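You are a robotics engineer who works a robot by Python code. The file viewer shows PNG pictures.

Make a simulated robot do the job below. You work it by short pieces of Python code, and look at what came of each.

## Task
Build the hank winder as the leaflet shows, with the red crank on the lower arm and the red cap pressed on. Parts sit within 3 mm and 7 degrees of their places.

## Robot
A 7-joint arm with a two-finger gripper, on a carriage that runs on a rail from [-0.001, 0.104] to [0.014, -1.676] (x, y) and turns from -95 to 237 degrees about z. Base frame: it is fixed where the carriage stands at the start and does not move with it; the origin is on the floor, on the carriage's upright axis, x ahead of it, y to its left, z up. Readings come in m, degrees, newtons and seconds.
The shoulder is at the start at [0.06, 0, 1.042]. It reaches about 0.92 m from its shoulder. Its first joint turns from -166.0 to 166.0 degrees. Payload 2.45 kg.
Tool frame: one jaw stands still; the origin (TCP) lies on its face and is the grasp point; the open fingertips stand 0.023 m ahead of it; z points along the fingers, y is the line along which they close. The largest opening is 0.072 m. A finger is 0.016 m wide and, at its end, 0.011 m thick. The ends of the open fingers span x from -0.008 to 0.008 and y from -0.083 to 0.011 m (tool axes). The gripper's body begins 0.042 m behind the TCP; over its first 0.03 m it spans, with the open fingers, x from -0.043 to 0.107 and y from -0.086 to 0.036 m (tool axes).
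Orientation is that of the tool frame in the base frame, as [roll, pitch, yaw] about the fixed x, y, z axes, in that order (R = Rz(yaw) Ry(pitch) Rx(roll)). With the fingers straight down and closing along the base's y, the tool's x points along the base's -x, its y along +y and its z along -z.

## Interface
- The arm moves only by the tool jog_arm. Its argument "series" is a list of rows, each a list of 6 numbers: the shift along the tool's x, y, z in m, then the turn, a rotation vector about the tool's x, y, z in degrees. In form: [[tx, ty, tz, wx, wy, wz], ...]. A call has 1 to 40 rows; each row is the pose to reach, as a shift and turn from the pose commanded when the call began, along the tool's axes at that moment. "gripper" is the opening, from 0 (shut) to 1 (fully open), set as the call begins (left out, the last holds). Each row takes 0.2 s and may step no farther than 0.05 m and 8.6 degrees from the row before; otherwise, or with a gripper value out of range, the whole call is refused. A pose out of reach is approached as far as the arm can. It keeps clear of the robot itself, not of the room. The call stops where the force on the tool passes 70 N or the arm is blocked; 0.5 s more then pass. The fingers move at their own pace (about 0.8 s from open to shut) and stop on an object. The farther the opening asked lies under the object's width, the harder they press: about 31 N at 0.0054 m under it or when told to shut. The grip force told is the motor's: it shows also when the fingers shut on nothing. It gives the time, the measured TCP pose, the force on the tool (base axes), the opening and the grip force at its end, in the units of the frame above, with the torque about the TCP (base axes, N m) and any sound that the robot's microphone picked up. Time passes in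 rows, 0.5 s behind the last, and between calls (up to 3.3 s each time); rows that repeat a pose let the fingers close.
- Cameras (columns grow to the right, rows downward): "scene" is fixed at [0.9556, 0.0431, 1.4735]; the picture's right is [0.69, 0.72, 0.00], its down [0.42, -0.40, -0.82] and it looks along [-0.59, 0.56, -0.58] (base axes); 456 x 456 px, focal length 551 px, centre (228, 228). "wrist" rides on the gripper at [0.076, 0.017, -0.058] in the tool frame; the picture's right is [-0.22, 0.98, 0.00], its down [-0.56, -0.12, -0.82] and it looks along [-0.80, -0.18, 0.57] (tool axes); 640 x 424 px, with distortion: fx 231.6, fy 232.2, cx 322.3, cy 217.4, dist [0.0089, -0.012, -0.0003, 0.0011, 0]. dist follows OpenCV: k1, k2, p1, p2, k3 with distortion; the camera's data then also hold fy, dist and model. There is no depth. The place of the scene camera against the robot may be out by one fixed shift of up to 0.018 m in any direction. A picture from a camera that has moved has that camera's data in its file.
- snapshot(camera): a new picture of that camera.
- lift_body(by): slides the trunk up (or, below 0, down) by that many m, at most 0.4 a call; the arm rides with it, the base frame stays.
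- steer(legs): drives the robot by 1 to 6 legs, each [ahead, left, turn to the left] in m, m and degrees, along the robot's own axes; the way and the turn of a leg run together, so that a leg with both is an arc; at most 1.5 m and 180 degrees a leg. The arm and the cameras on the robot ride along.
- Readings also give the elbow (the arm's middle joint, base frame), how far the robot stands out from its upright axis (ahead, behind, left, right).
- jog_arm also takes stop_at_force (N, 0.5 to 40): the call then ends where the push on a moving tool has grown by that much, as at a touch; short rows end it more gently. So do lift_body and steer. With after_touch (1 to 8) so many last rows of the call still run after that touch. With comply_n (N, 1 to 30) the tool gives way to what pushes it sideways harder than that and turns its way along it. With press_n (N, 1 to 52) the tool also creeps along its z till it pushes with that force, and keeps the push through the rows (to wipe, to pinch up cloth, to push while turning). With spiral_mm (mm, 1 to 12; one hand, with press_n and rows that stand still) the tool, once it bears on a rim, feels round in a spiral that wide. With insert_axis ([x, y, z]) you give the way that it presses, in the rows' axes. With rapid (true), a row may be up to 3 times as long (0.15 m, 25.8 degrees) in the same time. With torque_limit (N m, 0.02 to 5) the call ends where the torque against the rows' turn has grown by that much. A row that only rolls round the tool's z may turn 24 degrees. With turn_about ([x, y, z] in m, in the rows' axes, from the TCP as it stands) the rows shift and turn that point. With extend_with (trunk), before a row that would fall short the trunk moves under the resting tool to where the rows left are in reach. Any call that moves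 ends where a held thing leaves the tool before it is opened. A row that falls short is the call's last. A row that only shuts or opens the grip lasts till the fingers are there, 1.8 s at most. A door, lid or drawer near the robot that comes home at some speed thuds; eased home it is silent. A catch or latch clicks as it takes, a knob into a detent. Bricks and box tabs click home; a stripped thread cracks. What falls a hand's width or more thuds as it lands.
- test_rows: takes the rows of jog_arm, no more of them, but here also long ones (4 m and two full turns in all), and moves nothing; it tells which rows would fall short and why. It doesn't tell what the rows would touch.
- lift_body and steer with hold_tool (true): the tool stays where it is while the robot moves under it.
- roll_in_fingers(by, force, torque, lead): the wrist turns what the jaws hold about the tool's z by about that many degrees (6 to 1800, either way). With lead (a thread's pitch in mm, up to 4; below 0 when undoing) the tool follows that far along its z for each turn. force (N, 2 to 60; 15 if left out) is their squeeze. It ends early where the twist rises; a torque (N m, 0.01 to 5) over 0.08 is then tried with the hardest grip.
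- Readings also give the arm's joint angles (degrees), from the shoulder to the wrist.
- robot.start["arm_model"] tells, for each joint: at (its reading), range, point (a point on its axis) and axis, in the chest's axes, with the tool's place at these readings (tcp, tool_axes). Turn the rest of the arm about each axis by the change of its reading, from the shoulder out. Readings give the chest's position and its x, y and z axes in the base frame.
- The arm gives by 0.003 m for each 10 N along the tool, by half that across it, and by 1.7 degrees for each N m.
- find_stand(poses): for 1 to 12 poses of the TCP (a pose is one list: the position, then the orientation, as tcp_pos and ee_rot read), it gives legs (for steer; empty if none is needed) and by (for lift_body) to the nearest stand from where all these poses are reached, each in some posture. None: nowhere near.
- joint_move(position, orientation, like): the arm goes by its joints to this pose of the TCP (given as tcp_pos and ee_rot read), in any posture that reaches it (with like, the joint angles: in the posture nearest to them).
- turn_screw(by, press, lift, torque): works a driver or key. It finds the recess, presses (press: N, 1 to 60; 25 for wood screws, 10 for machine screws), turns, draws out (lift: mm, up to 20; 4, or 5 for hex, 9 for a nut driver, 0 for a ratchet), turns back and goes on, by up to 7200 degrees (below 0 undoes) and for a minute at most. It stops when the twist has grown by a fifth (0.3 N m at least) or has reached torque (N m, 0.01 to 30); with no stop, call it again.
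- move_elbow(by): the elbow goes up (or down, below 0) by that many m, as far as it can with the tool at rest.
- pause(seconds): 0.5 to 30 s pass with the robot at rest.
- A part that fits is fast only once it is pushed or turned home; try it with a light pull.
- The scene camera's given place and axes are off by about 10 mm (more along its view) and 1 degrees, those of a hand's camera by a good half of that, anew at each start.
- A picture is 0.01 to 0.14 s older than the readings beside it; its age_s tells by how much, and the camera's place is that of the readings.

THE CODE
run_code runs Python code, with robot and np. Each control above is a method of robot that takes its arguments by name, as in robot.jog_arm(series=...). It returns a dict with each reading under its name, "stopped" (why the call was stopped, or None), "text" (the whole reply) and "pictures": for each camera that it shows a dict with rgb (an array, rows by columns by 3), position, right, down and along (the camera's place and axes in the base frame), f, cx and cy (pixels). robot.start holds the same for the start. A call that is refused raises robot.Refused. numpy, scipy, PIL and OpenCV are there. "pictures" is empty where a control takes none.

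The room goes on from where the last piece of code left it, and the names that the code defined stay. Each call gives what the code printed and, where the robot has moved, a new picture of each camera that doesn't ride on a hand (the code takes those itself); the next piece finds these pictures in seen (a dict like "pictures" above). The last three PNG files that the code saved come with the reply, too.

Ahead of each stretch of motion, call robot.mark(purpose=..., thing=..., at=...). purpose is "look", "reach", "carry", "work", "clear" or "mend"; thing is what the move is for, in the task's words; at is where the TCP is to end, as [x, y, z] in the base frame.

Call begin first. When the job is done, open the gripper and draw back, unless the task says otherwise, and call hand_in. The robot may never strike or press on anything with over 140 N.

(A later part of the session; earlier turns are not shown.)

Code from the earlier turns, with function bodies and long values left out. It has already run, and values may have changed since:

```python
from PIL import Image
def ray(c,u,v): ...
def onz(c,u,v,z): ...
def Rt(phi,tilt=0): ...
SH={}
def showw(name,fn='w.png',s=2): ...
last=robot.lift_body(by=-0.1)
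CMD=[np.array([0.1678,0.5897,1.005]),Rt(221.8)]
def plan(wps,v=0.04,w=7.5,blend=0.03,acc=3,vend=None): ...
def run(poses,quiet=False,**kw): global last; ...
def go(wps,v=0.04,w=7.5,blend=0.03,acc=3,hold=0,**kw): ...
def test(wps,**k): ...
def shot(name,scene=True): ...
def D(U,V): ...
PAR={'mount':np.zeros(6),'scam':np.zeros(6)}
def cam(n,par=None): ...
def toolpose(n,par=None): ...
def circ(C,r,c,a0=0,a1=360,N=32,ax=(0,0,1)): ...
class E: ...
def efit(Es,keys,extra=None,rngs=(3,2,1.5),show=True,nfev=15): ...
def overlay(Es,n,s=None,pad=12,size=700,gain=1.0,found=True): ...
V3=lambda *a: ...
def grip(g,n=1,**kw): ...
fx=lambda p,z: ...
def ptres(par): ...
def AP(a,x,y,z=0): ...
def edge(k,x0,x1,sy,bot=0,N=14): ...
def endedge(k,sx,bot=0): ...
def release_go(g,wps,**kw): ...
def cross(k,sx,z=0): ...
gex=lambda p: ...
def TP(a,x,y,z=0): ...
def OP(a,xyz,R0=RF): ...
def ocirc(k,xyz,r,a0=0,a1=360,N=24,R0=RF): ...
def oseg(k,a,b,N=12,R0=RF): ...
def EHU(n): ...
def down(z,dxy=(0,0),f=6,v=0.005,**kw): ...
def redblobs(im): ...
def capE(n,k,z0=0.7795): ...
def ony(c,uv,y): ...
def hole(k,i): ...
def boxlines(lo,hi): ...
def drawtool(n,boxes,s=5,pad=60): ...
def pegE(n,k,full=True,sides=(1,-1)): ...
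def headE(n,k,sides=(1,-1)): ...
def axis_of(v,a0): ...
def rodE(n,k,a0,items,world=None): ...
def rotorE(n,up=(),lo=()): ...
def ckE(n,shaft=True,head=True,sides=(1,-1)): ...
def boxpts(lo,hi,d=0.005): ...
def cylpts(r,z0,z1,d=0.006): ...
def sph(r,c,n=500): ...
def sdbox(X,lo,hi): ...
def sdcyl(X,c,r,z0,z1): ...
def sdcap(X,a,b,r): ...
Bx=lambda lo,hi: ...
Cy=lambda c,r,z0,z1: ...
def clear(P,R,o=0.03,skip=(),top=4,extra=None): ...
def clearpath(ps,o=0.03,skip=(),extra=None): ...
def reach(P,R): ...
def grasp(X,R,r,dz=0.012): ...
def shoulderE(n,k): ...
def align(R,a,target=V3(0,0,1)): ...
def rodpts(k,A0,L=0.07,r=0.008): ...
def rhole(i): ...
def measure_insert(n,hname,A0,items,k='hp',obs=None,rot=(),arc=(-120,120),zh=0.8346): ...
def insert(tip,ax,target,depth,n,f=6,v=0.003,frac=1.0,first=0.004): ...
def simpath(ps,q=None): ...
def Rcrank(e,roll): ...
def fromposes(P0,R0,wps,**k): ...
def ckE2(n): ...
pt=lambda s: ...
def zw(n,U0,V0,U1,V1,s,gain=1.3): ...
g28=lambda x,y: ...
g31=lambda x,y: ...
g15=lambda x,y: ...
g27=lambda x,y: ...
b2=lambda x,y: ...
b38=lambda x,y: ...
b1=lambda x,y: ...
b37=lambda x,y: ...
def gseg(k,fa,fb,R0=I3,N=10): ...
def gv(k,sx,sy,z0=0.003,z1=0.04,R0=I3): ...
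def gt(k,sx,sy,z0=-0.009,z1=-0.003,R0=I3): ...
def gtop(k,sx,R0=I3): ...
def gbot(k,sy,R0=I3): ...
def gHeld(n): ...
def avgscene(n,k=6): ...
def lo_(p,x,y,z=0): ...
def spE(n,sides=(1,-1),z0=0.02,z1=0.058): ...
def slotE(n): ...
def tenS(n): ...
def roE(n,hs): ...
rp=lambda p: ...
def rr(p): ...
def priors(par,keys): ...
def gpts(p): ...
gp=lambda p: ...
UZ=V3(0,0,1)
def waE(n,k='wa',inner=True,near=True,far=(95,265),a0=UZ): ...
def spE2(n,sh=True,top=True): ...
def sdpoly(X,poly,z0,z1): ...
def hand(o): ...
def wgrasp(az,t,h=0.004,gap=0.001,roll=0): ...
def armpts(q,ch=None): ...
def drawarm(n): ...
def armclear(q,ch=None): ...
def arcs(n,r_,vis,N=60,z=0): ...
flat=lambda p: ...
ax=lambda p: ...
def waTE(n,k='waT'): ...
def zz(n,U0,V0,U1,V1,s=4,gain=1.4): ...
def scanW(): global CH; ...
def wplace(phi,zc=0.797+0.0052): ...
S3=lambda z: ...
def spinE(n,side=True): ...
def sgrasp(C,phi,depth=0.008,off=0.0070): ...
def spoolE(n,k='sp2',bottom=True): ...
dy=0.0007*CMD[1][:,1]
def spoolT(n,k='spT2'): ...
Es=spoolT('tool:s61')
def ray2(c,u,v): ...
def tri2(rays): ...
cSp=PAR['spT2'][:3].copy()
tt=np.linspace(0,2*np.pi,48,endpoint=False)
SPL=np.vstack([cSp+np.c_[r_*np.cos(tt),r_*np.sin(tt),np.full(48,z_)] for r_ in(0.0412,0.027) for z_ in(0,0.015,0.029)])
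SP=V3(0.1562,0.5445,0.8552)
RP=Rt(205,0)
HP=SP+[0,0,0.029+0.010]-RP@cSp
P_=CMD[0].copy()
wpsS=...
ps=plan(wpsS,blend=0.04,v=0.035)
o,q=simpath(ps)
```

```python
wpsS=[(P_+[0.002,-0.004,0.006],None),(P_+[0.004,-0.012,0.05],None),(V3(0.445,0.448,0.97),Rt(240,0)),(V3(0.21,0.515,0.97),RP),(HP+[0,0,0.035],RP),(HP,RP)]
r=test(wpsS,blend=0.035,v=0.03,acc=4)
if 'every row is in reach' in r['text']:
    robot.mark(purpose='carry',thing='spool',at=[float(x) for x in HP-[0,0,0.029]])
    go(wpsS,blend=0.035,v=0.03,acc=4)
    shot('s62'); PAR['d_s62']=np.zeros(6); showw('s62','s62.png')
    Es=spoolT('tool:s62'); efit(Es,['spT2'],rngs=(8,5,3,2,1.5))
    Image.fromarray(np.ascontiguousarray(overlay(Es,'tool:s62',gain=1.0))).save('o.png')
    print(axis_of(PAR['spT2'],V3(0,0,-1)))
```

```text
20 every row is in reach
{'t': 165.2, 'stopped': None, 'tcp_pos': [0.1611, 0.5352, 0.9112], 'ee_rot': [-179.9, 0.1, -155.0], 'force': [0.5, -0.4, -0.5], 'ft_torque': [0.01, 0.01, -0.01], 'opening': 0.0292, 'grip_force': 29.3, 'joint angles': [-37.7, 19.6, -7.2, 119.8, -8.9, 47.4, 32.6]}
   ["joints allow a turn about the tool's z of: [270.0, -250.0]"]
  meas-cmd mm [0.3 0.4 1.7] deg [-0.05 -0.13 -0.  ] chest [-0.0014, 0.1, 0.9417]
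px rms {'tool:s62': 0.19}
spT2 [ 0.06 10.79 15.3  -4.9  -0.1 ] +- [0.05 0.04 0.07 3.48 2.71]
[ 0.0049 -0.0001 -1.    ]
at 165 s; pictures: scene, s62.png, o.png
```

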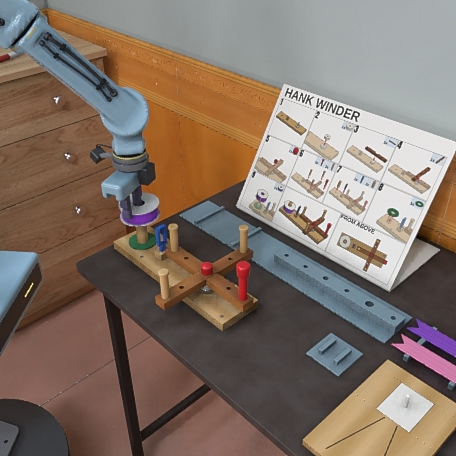

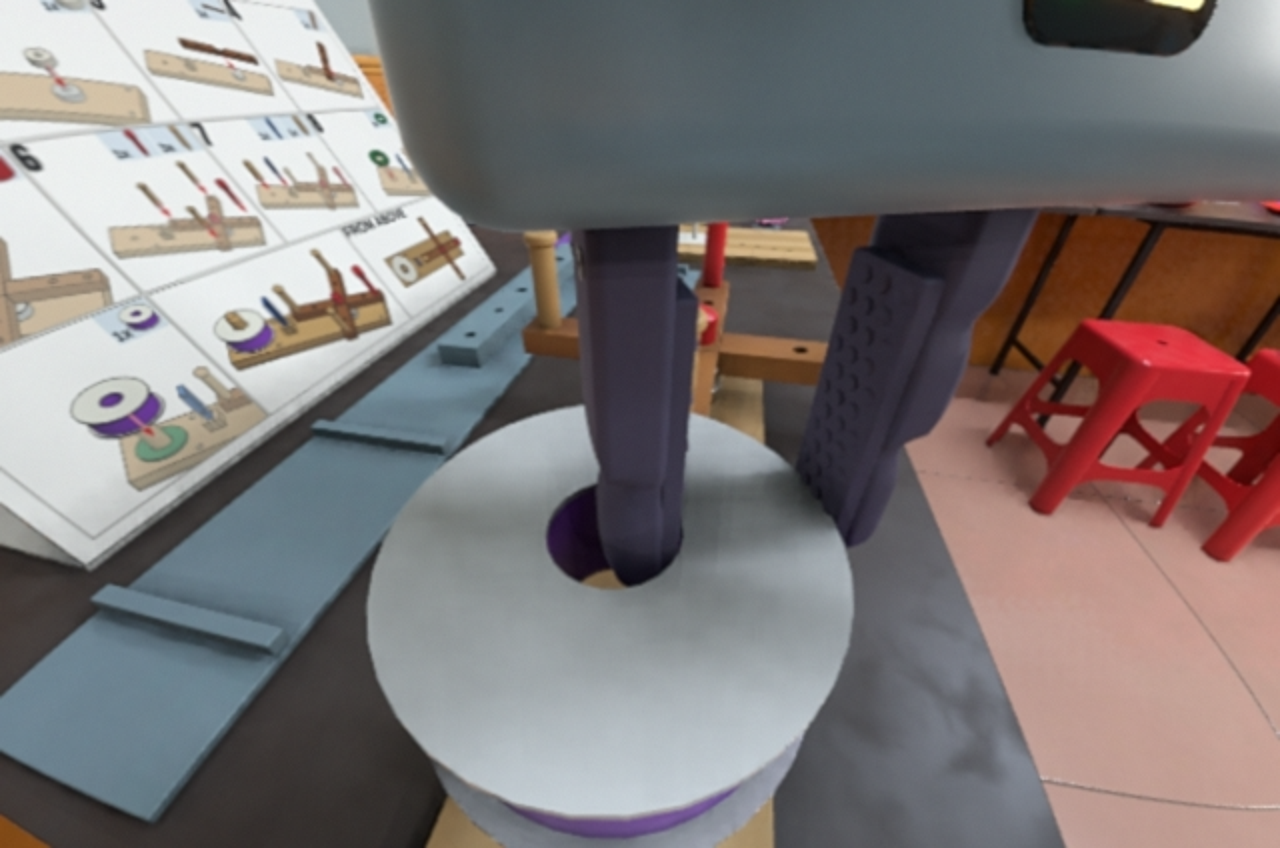

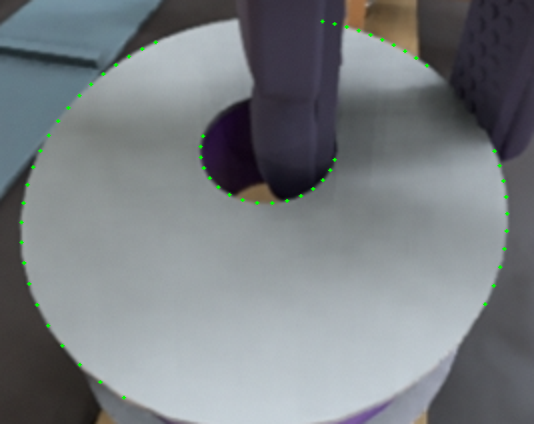

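```python
P,R=toolpose('s62'); Cb=P+R@(PAR['spT2'][:3]+[0,0,0.029]); print('spool bottom centre',Cb)
c=cam('s62')
for U,V in ((449,800),(427,846),(772,802),(774,846),(762,390),(764,435)): print((U,V),onz(c,*D(U,V),0.797).round(4))
c=cam('s58')
for U,V in ((780,420),(826,645),(560,431),(560,679),(200,451),(200,725)): print('s58',(U,V),onz(c,*D(U,V),0.797).round(4))
```

```text
spool bottom centre [0.1566 0.5453 0.8657]
(449, 800) [0.1331 0.5891 0.797 ]
(427, 846) [0.1229 0.5897 0.797 ]
(772, 802) [0.1522 0.5002 0.797 ]
(774, 846) [0.1427 0.4998 0.797 ]
(762, 390) [0.3736 0.5014 0.797 ]
(764, 435) [0.324  0.5006 0.797 ]
s58 (780, 420) [0.111  0.4999 0.797 ]
s58 (826, 645) [0.1105 0.5901 0.797 ]
s58 (560, 431) [0.2077 0.5005 0.797 ]
s58 (560, 679) [0.2108 0.5902 0.797 ]
s58 (200, 451) [0.338 0.502 0.797]
s58 (200, 725) [0.322 0.591 0.797]
at 165 s; pictures: none, as the robot has not moved
```

```python
down(CMD[0][2]-0.031,dxy=(-0.0004,-0.0007),f=5,v=0.004)
shot('s63'); PAR['d_s63']=np.zeros(6); showw('s63','s63.png')
Es=spoolT('tool:s63'); efit(Es,['spT2'],rngs=(8,5,3,2,1.5))
print(axis_of(PAR['spT2'],V3(0,0,-1)))
Image.fromarray(zz('s63',500,440,740,640,s=7,gain=1.8)).save('z.png')
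```

```text
{'t': 167.3, 'stopped': None, 'tcp_pos': [0.16, 0.5341, 0.88], 'ee_rot': [-180.0, 0.0, -154.8], 'force': [-0.4, -0.1, 0.9], 'ft_torque': [0.01, 0.0, -0.01], 'opening': 0.0292, 'grip_force': 29.2, 'joint angles': [-37.3, 22.7, -6.7, 122.0, -6.3, 41.1, 33.6]}
   ["joints allow a turn about the tool's z of: [270.0, -250.0]"]
  meas-cmd mm [-0.4  0.   1.5] deg [-0.  -0.   0.2] chest [-0.0014, 0.1, 0.9417]
px rms {'tool:s63': 0.16}
spT2 [ 0.07 10.79 15.3  -4.34 -1.33] +- [0.05 0.04 0.07 3.47 2.73]
[ 0.0043 -0.0013 -1.    ]
at 167 s; pictures: scene, s63.png, z.png
```

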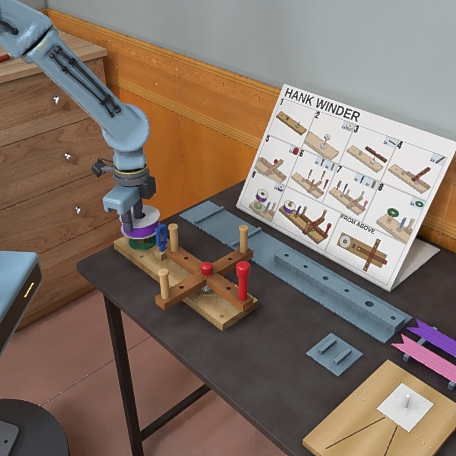

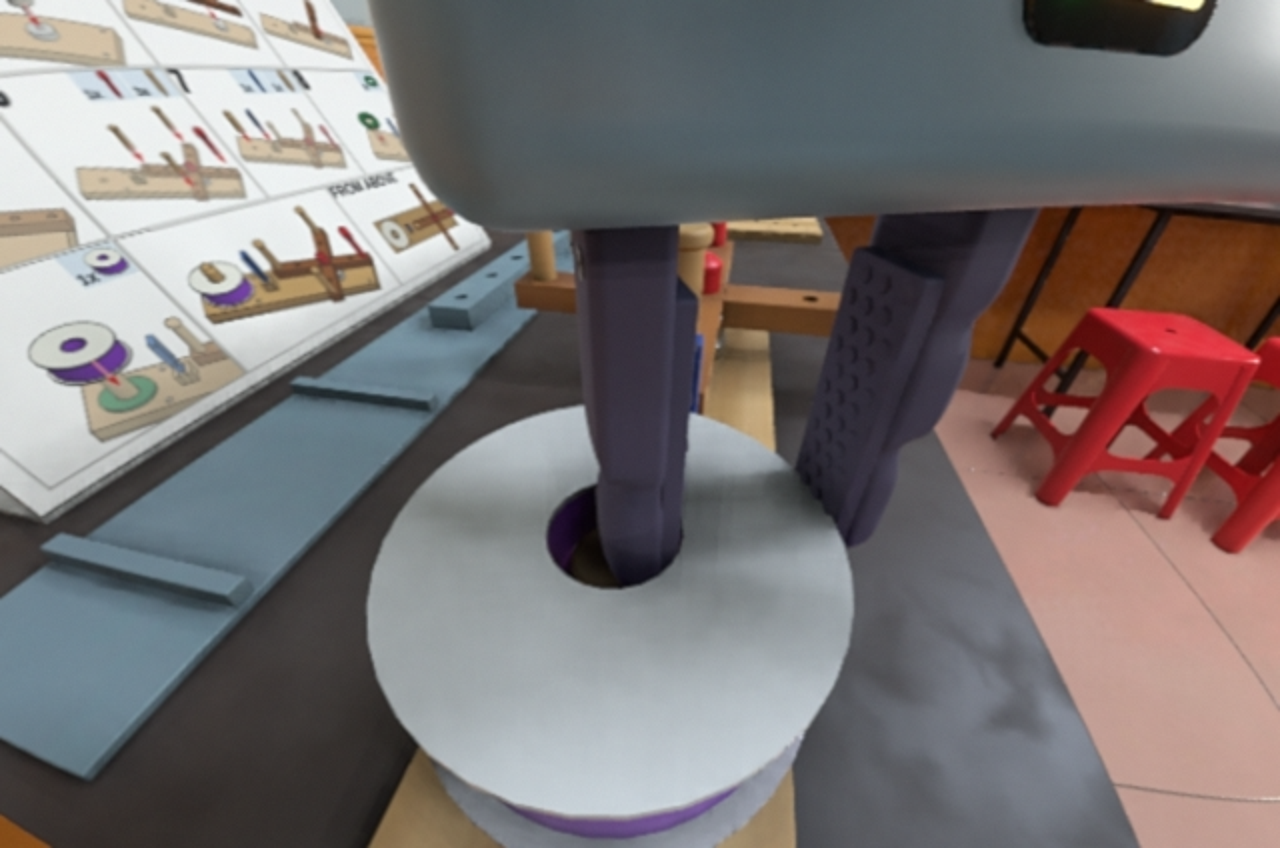

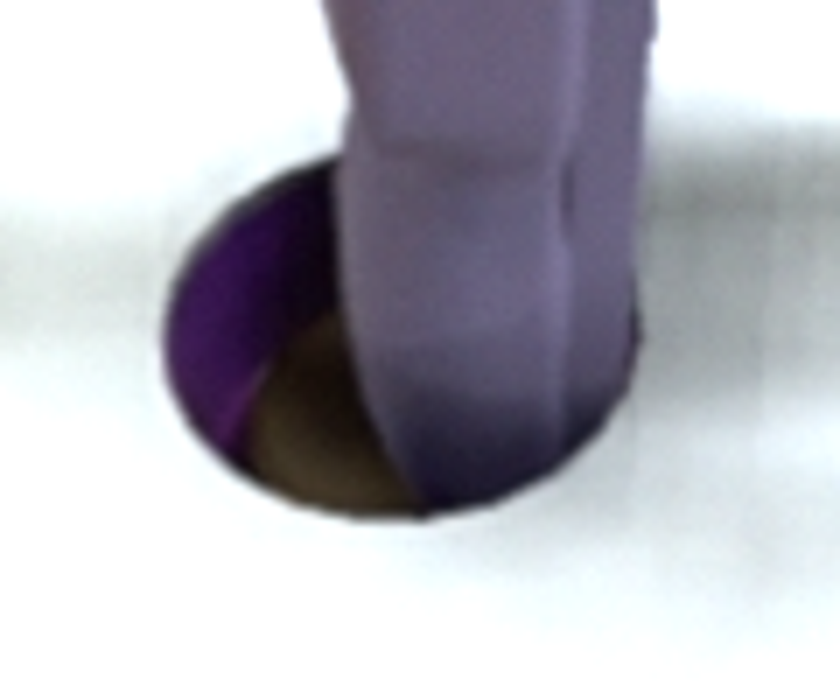

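```python
P_=CMD[0].copy(); R_=CMD[1].copy(); yv=R_[:,1]
END=P_+[-0.03,-0.03,0.11]
robot.mark(purpose='clear',thing='spool',at=[float(x) for x in END])
rows=[(P_,R_),(P_+0.0012*yv,R_),(P_+0.0028*yv,R_),(P_+0.003*yv+[0,0,0.001],R_)]
rows+=fromposes(rows[-1][0],R_,[(P_+0.003*yv+[0,0,0.04],None),(END,None)],v=0.025,acc=4,blend=0.015)
run(rows,gripper=1.0)
print(last['text'])
shot('s64'); PAR['d_s64']=np.zeros(6); showw('s64','s64.png')
```

```text
{'t': 170.4, 'stopped': None, 'tcp_pos': [0.1302, 0.5045, 0.9892], 'ee_rot': [179.9, 0.2, -155.0], 'force': [-0.1, 0.1, 0.5], 'ft_torque': [0.02, 0.0, 0.01], 'opening': 0.072, 'grip_force': 0.1, 'joint angles': [-41.0, 8.0, -6.7, 119.8, -15.3, 60.9, 34.0]}
   ["joints allow a turn about the tool's z of: [140.0, -210.0]"]
  meas-cmd mm [-0.2  0.4  0.7] deg [ 0.18 -0.14  0.  ] chest [-0.0014, 0.0998, 0.9417]
t: 170.4
tcp_pos: [0.1302, 0.5045, 0.9892]
ee_rot: [179.9, 0.2, -155.0]
force: [-0.1, 0.1, 0.5]
ft_torque: [0.02, 0.0, 0.01]
opening: 0.072
grip_force: 0.1
joint angles: [-41.0, 8.0, -6.7, 119.8, -15.3, 60.9, 34.0]
elbow: [0.0589, 0.2337, 1.3396]
joints allow a turn about the tool's z of: [140.0, -210.0]
trunk travel left (down, up): [-0.426, 0.164]
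robot x, y, heading: [0.0036, 0.1024, 42.1]
stands out: [0.423, 1.403, 0.288, 1.573]
chest position: [-0.0014, 0.0998, 0.9417]
chest axes: [[0.7455, 0.6665, 0.0002], [-0.6665, 0.7455, 0.0002], [0.0, -0.0003, 1.0]]
at 170 s; pictures: scene, s64.png
```

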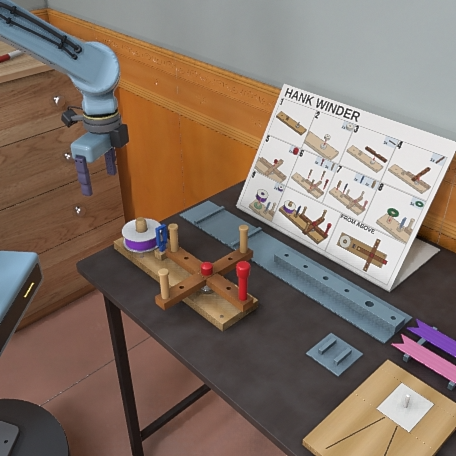

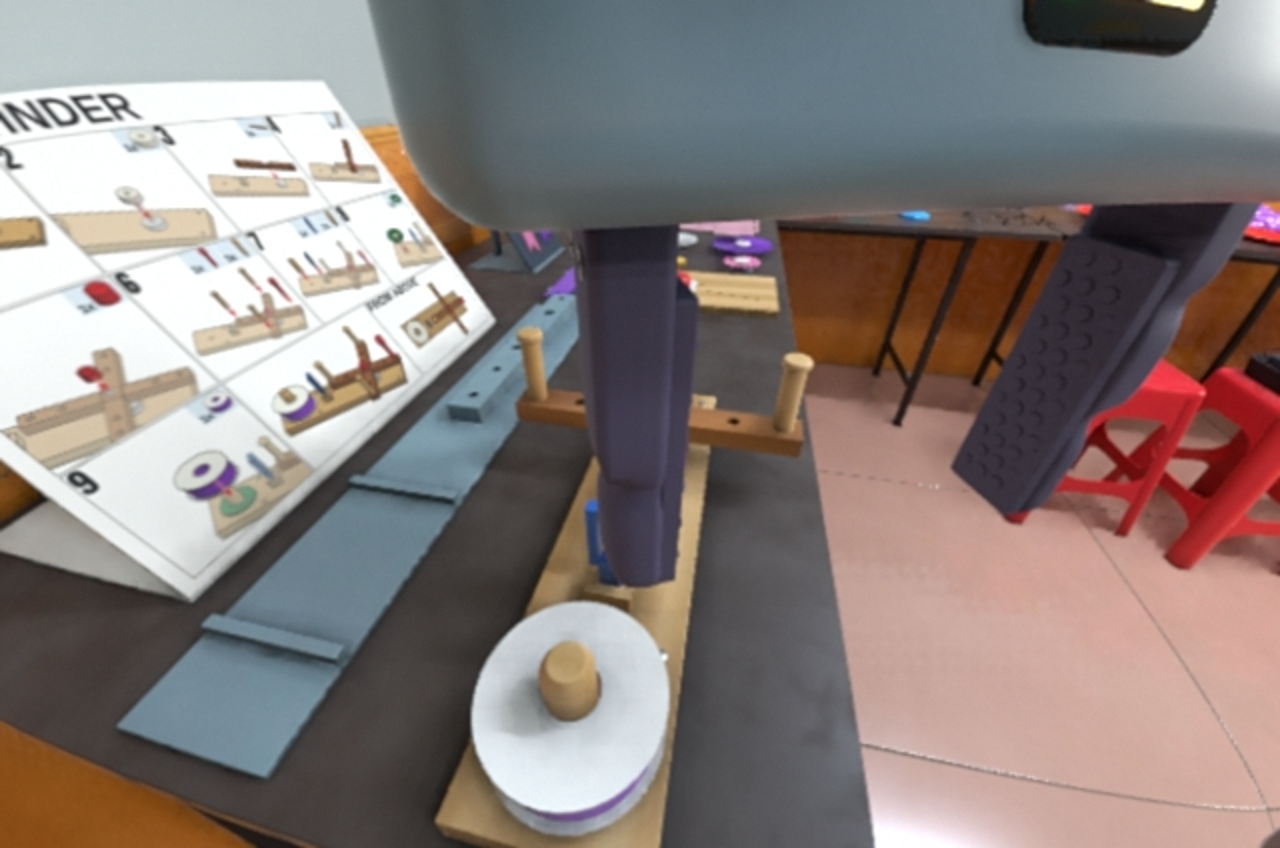

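```python
PAR['sp3']=np.array([0.1562,0.5445,0.830,0,0])
Es=[E('s64',lambda p,c:circ(p['sp3'][:3],0.0412,c,0,360,60,ax=axis_of(p['sp3'],UZ)))]
efit(Es,['sp3'],rngs=(5,3,2,1.5))
Es2=Es+[E('s64',lambda p,c:circ(p['sp3'][:3]-[0,0,0.029],0.0412,c,-60,60,16)),E('s64',lambda p,c:circ(V3(0.1562,0.5445,0.8552),0.008,c,0,360,16))]
Image.fromarray(np.ascontiguousarray(overlay(Es2,'s64',gain=1.0))).save('o.png')
avgscene('s64',8)
im=SH['s64']['s']['rgb']
a=np.array(Image.fromarray(im[205:335,105:270]).resize((165*7,130*7),Image.LANCZOS))
Image.fromarray(a).save('a.png')
b=np.hstack([zz('s59',0,140,560,330,s=5,gain=1.0)])
b2=zz('s62',180,180,520,400,s=8,gain=1.1)
w_=max(b.shape[1],b2.shape[1]); pad=lambda x:np.pad(x,((0,0),(0,w_-x.shape[1]),(0,0)))
Image.fromarray(np.vstack([pad(b),pad(b2)])).save('b.png')
```

```text
px rms {'s64': 0.11}
sp3 [156.55 543.92 830.79   6.21  -3.75] +- [ 0.36  0.28  1.06 17.4  17.29]
at 170 s; pictures: o.png, a.png, b.png
```

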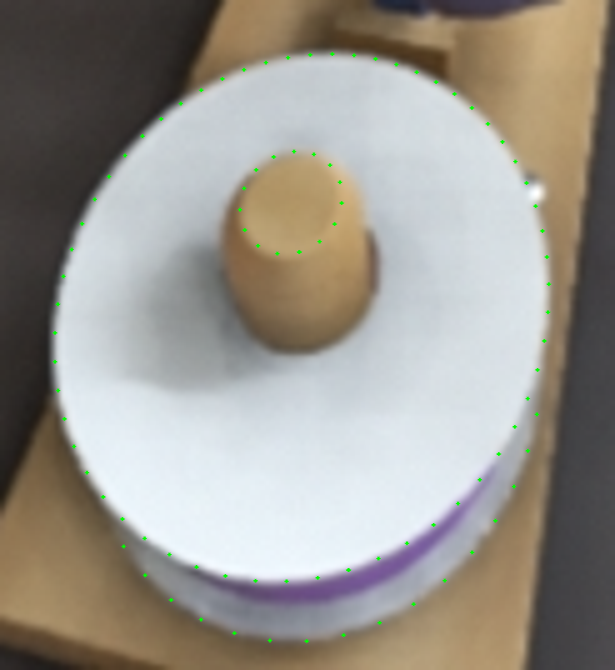

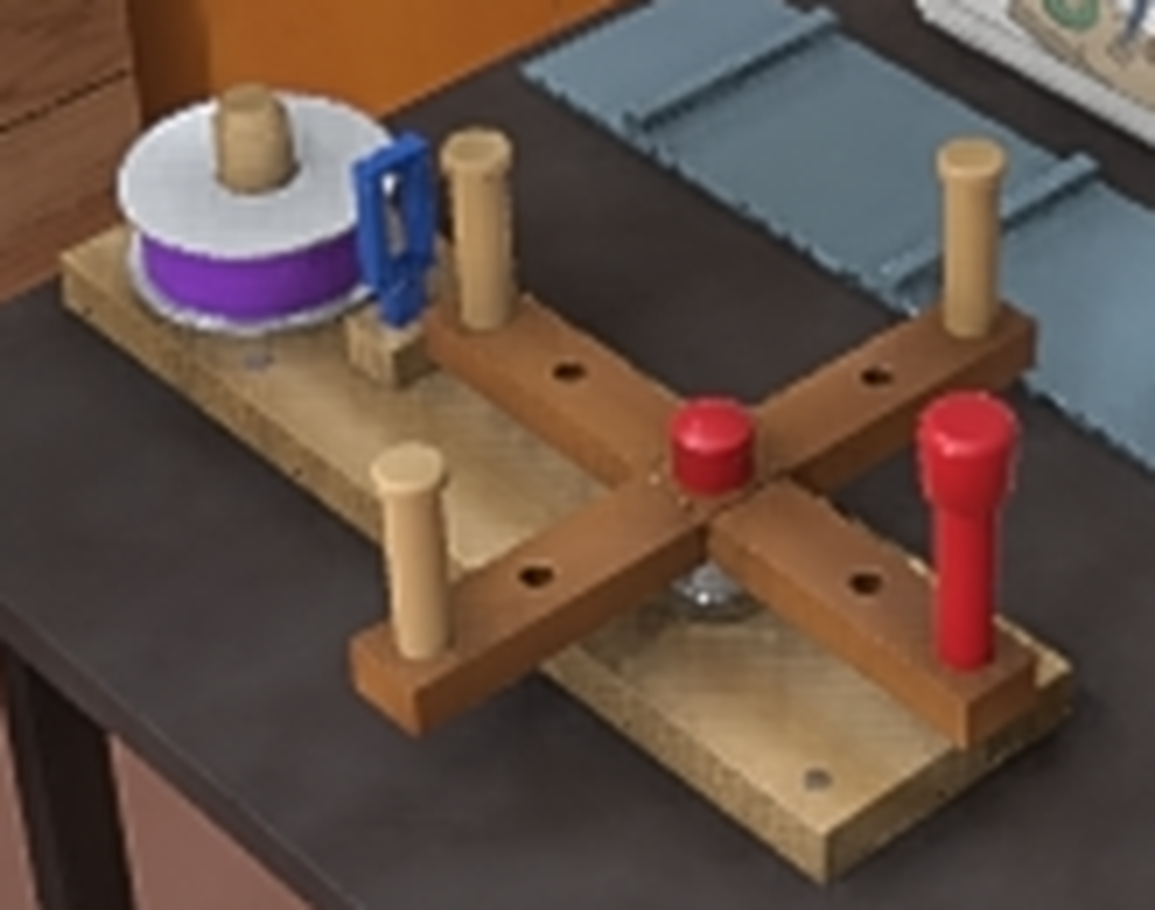

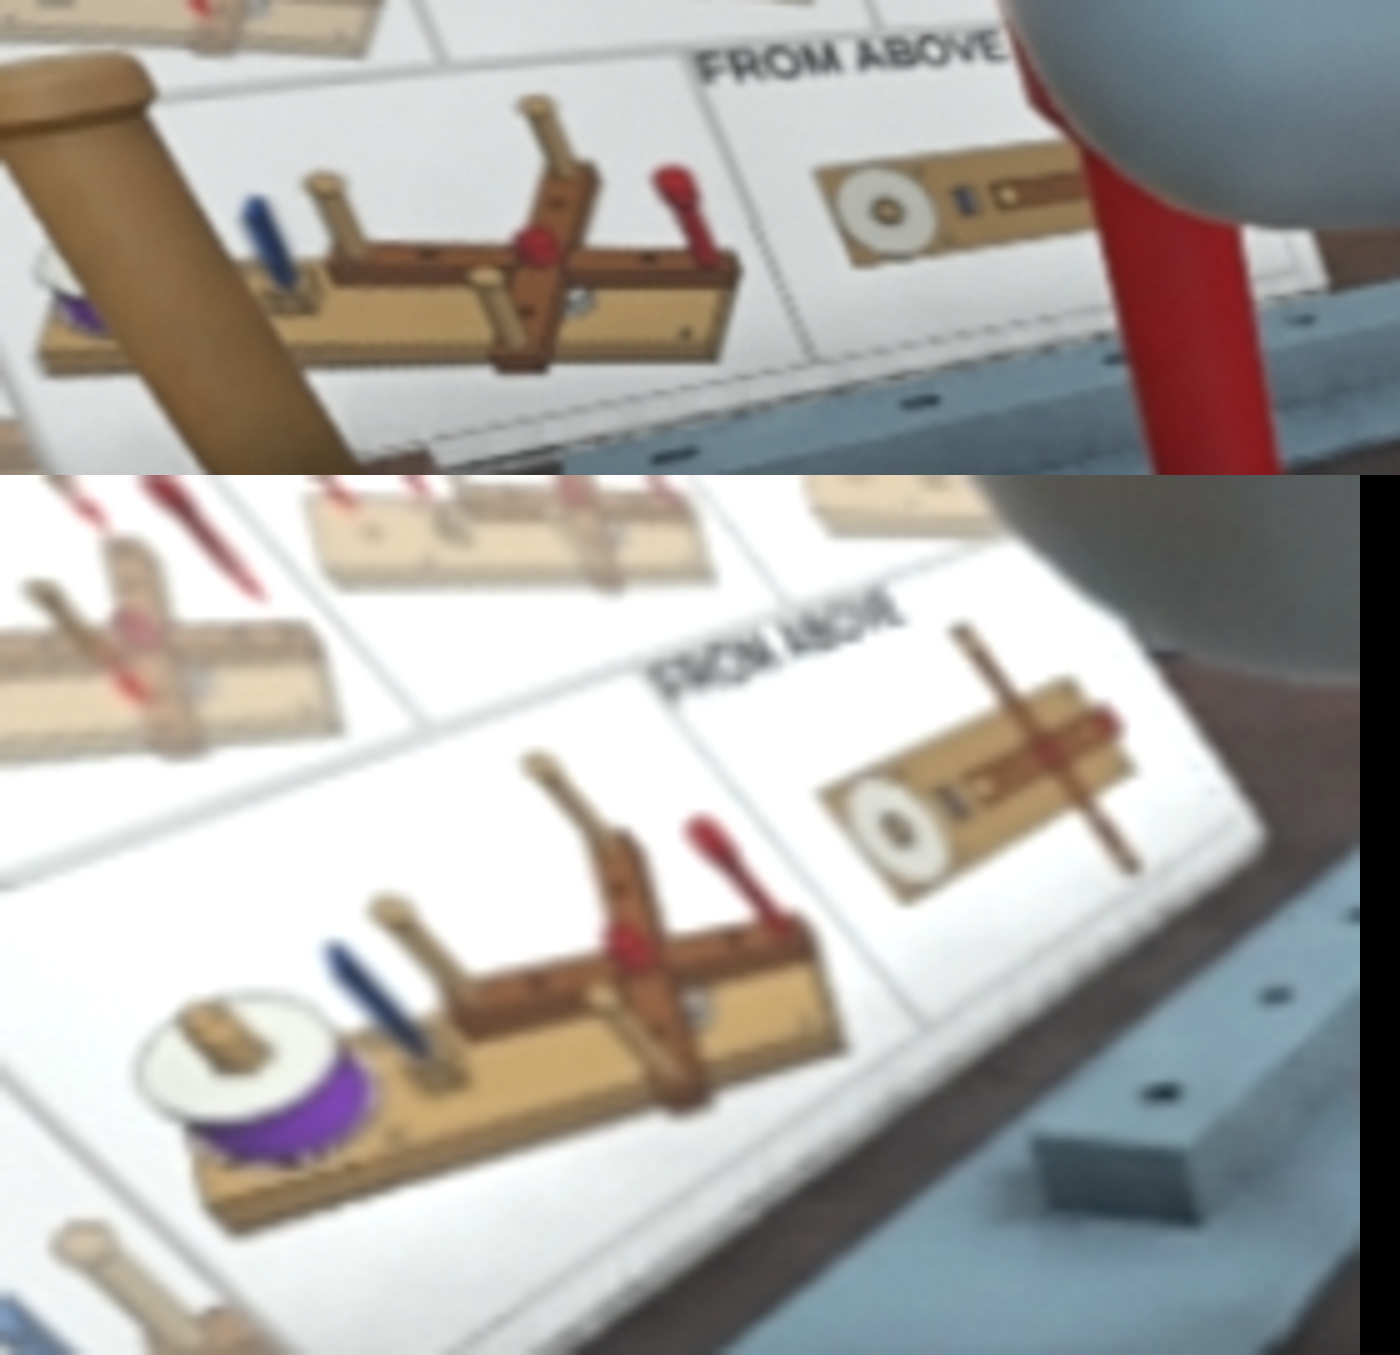

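```python
a0=robot.start['pictures']['scene']['rgb']; a1=SH['s64']['s']['rgb']
up2=lambda x,s=2:np.array(Image.fromarray(x).resize((x.shape[1]*s,x.shape[0]*s),Image.LANCZOS))
Image.fromarray(np.hstack([up2(a0),up2(a1)])).save('cmp.png')
Image.fromarray(np.hstack([up2(a0[300:456,290:456],5),up2(a1[300:456,290:456],5)])).save('cmp2.png')
```

```text
at 170 s; pictures: cmp.png, cmp2.png
```

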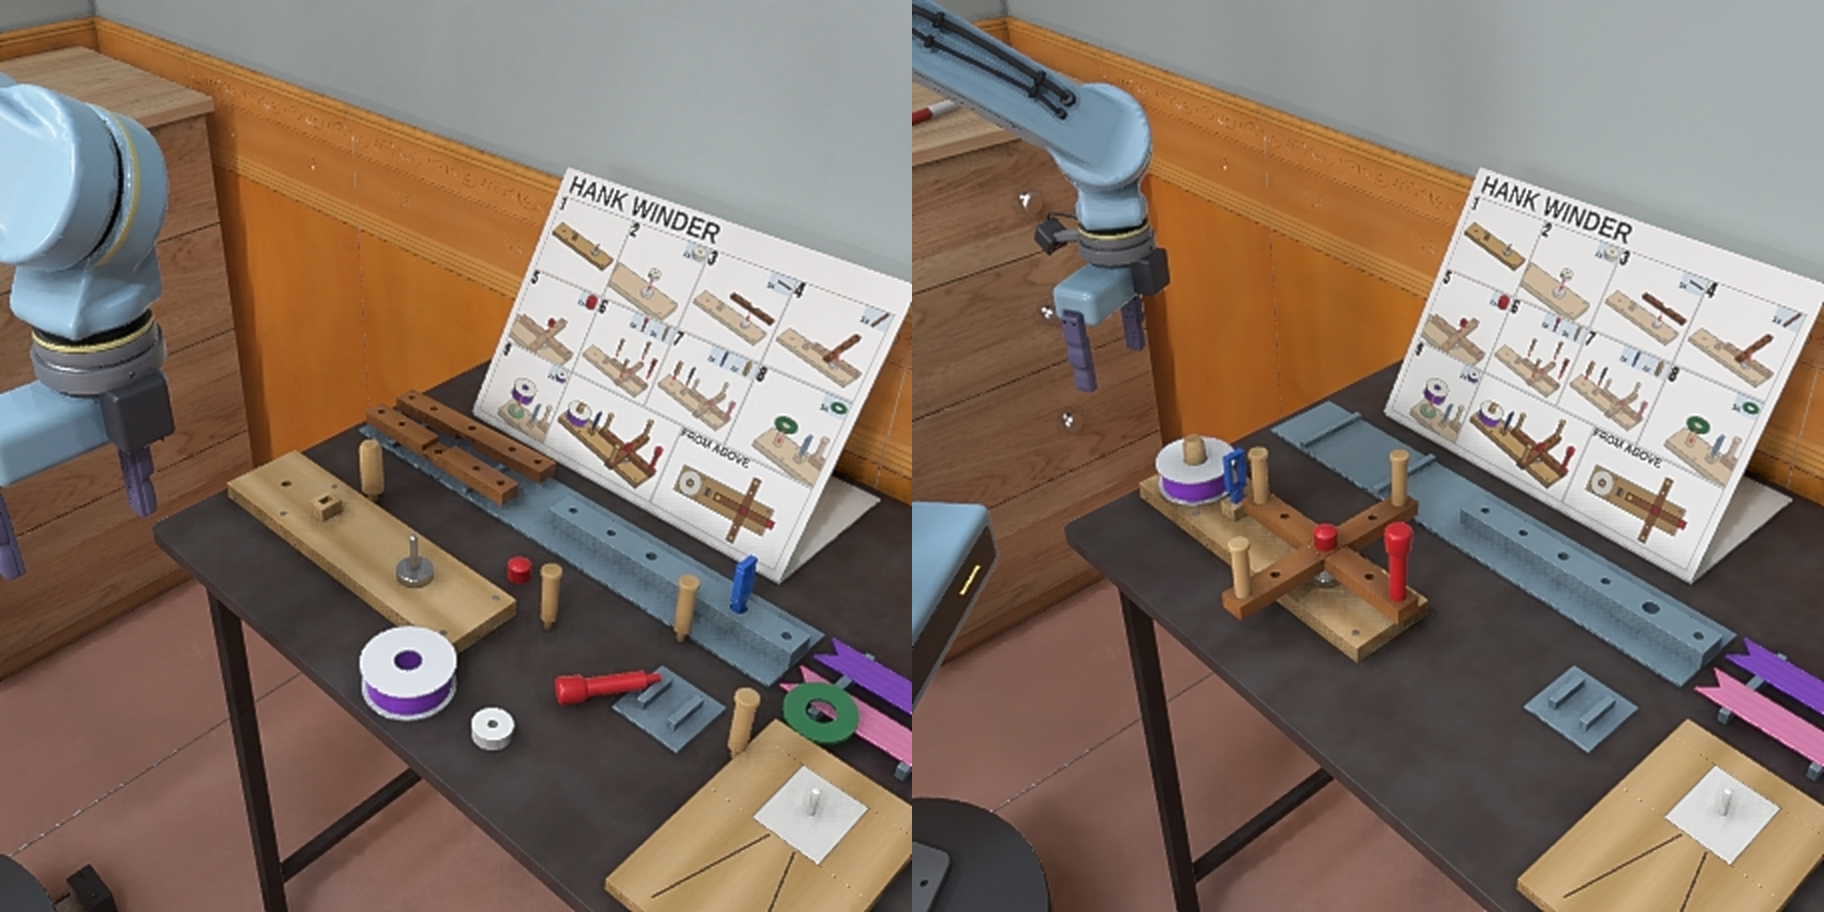

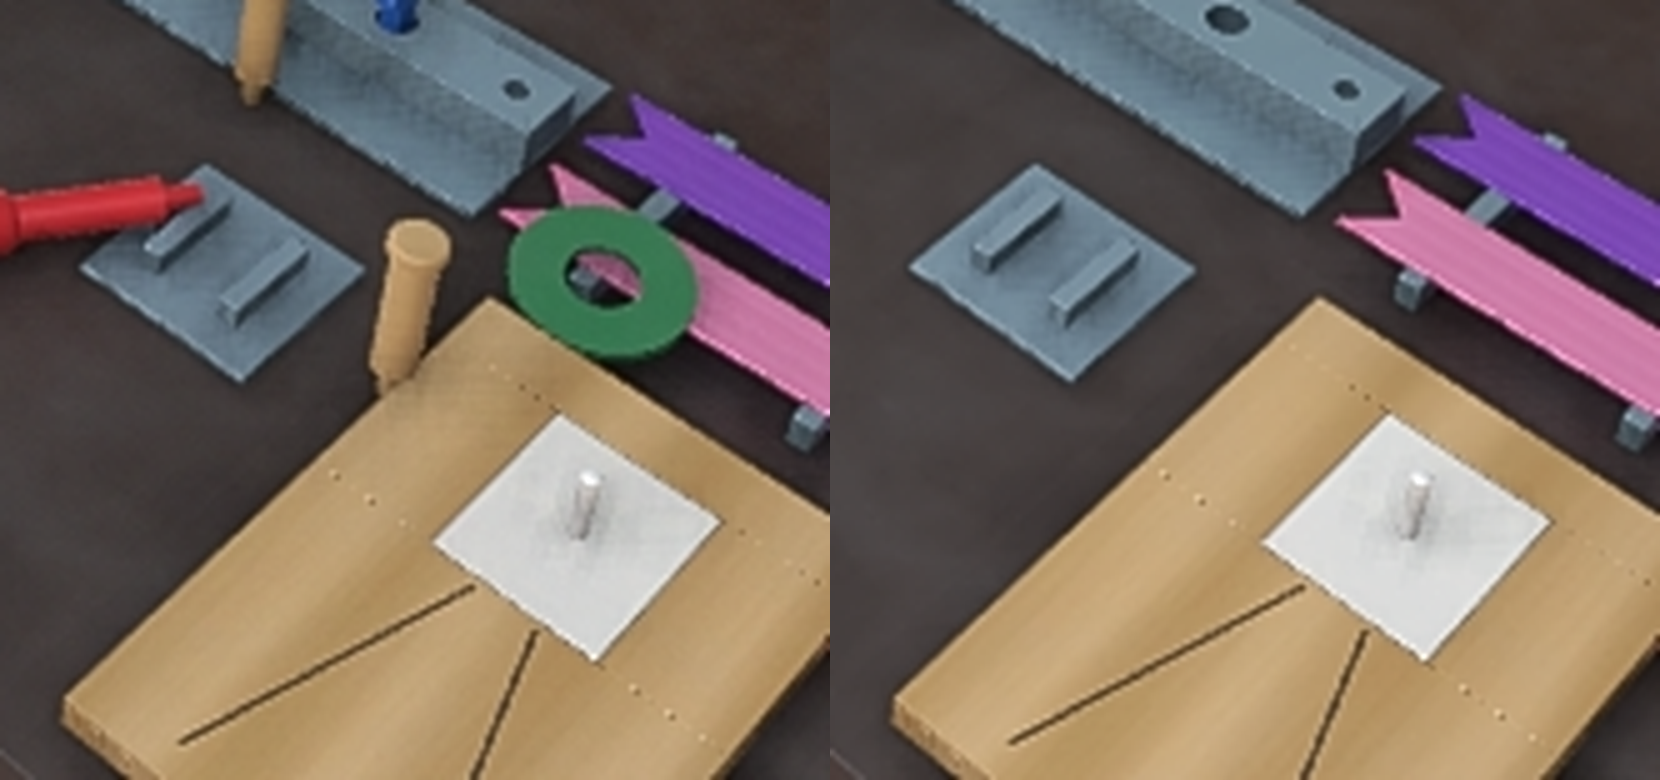

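Request:
hand_in()

```text
Handed in.
```

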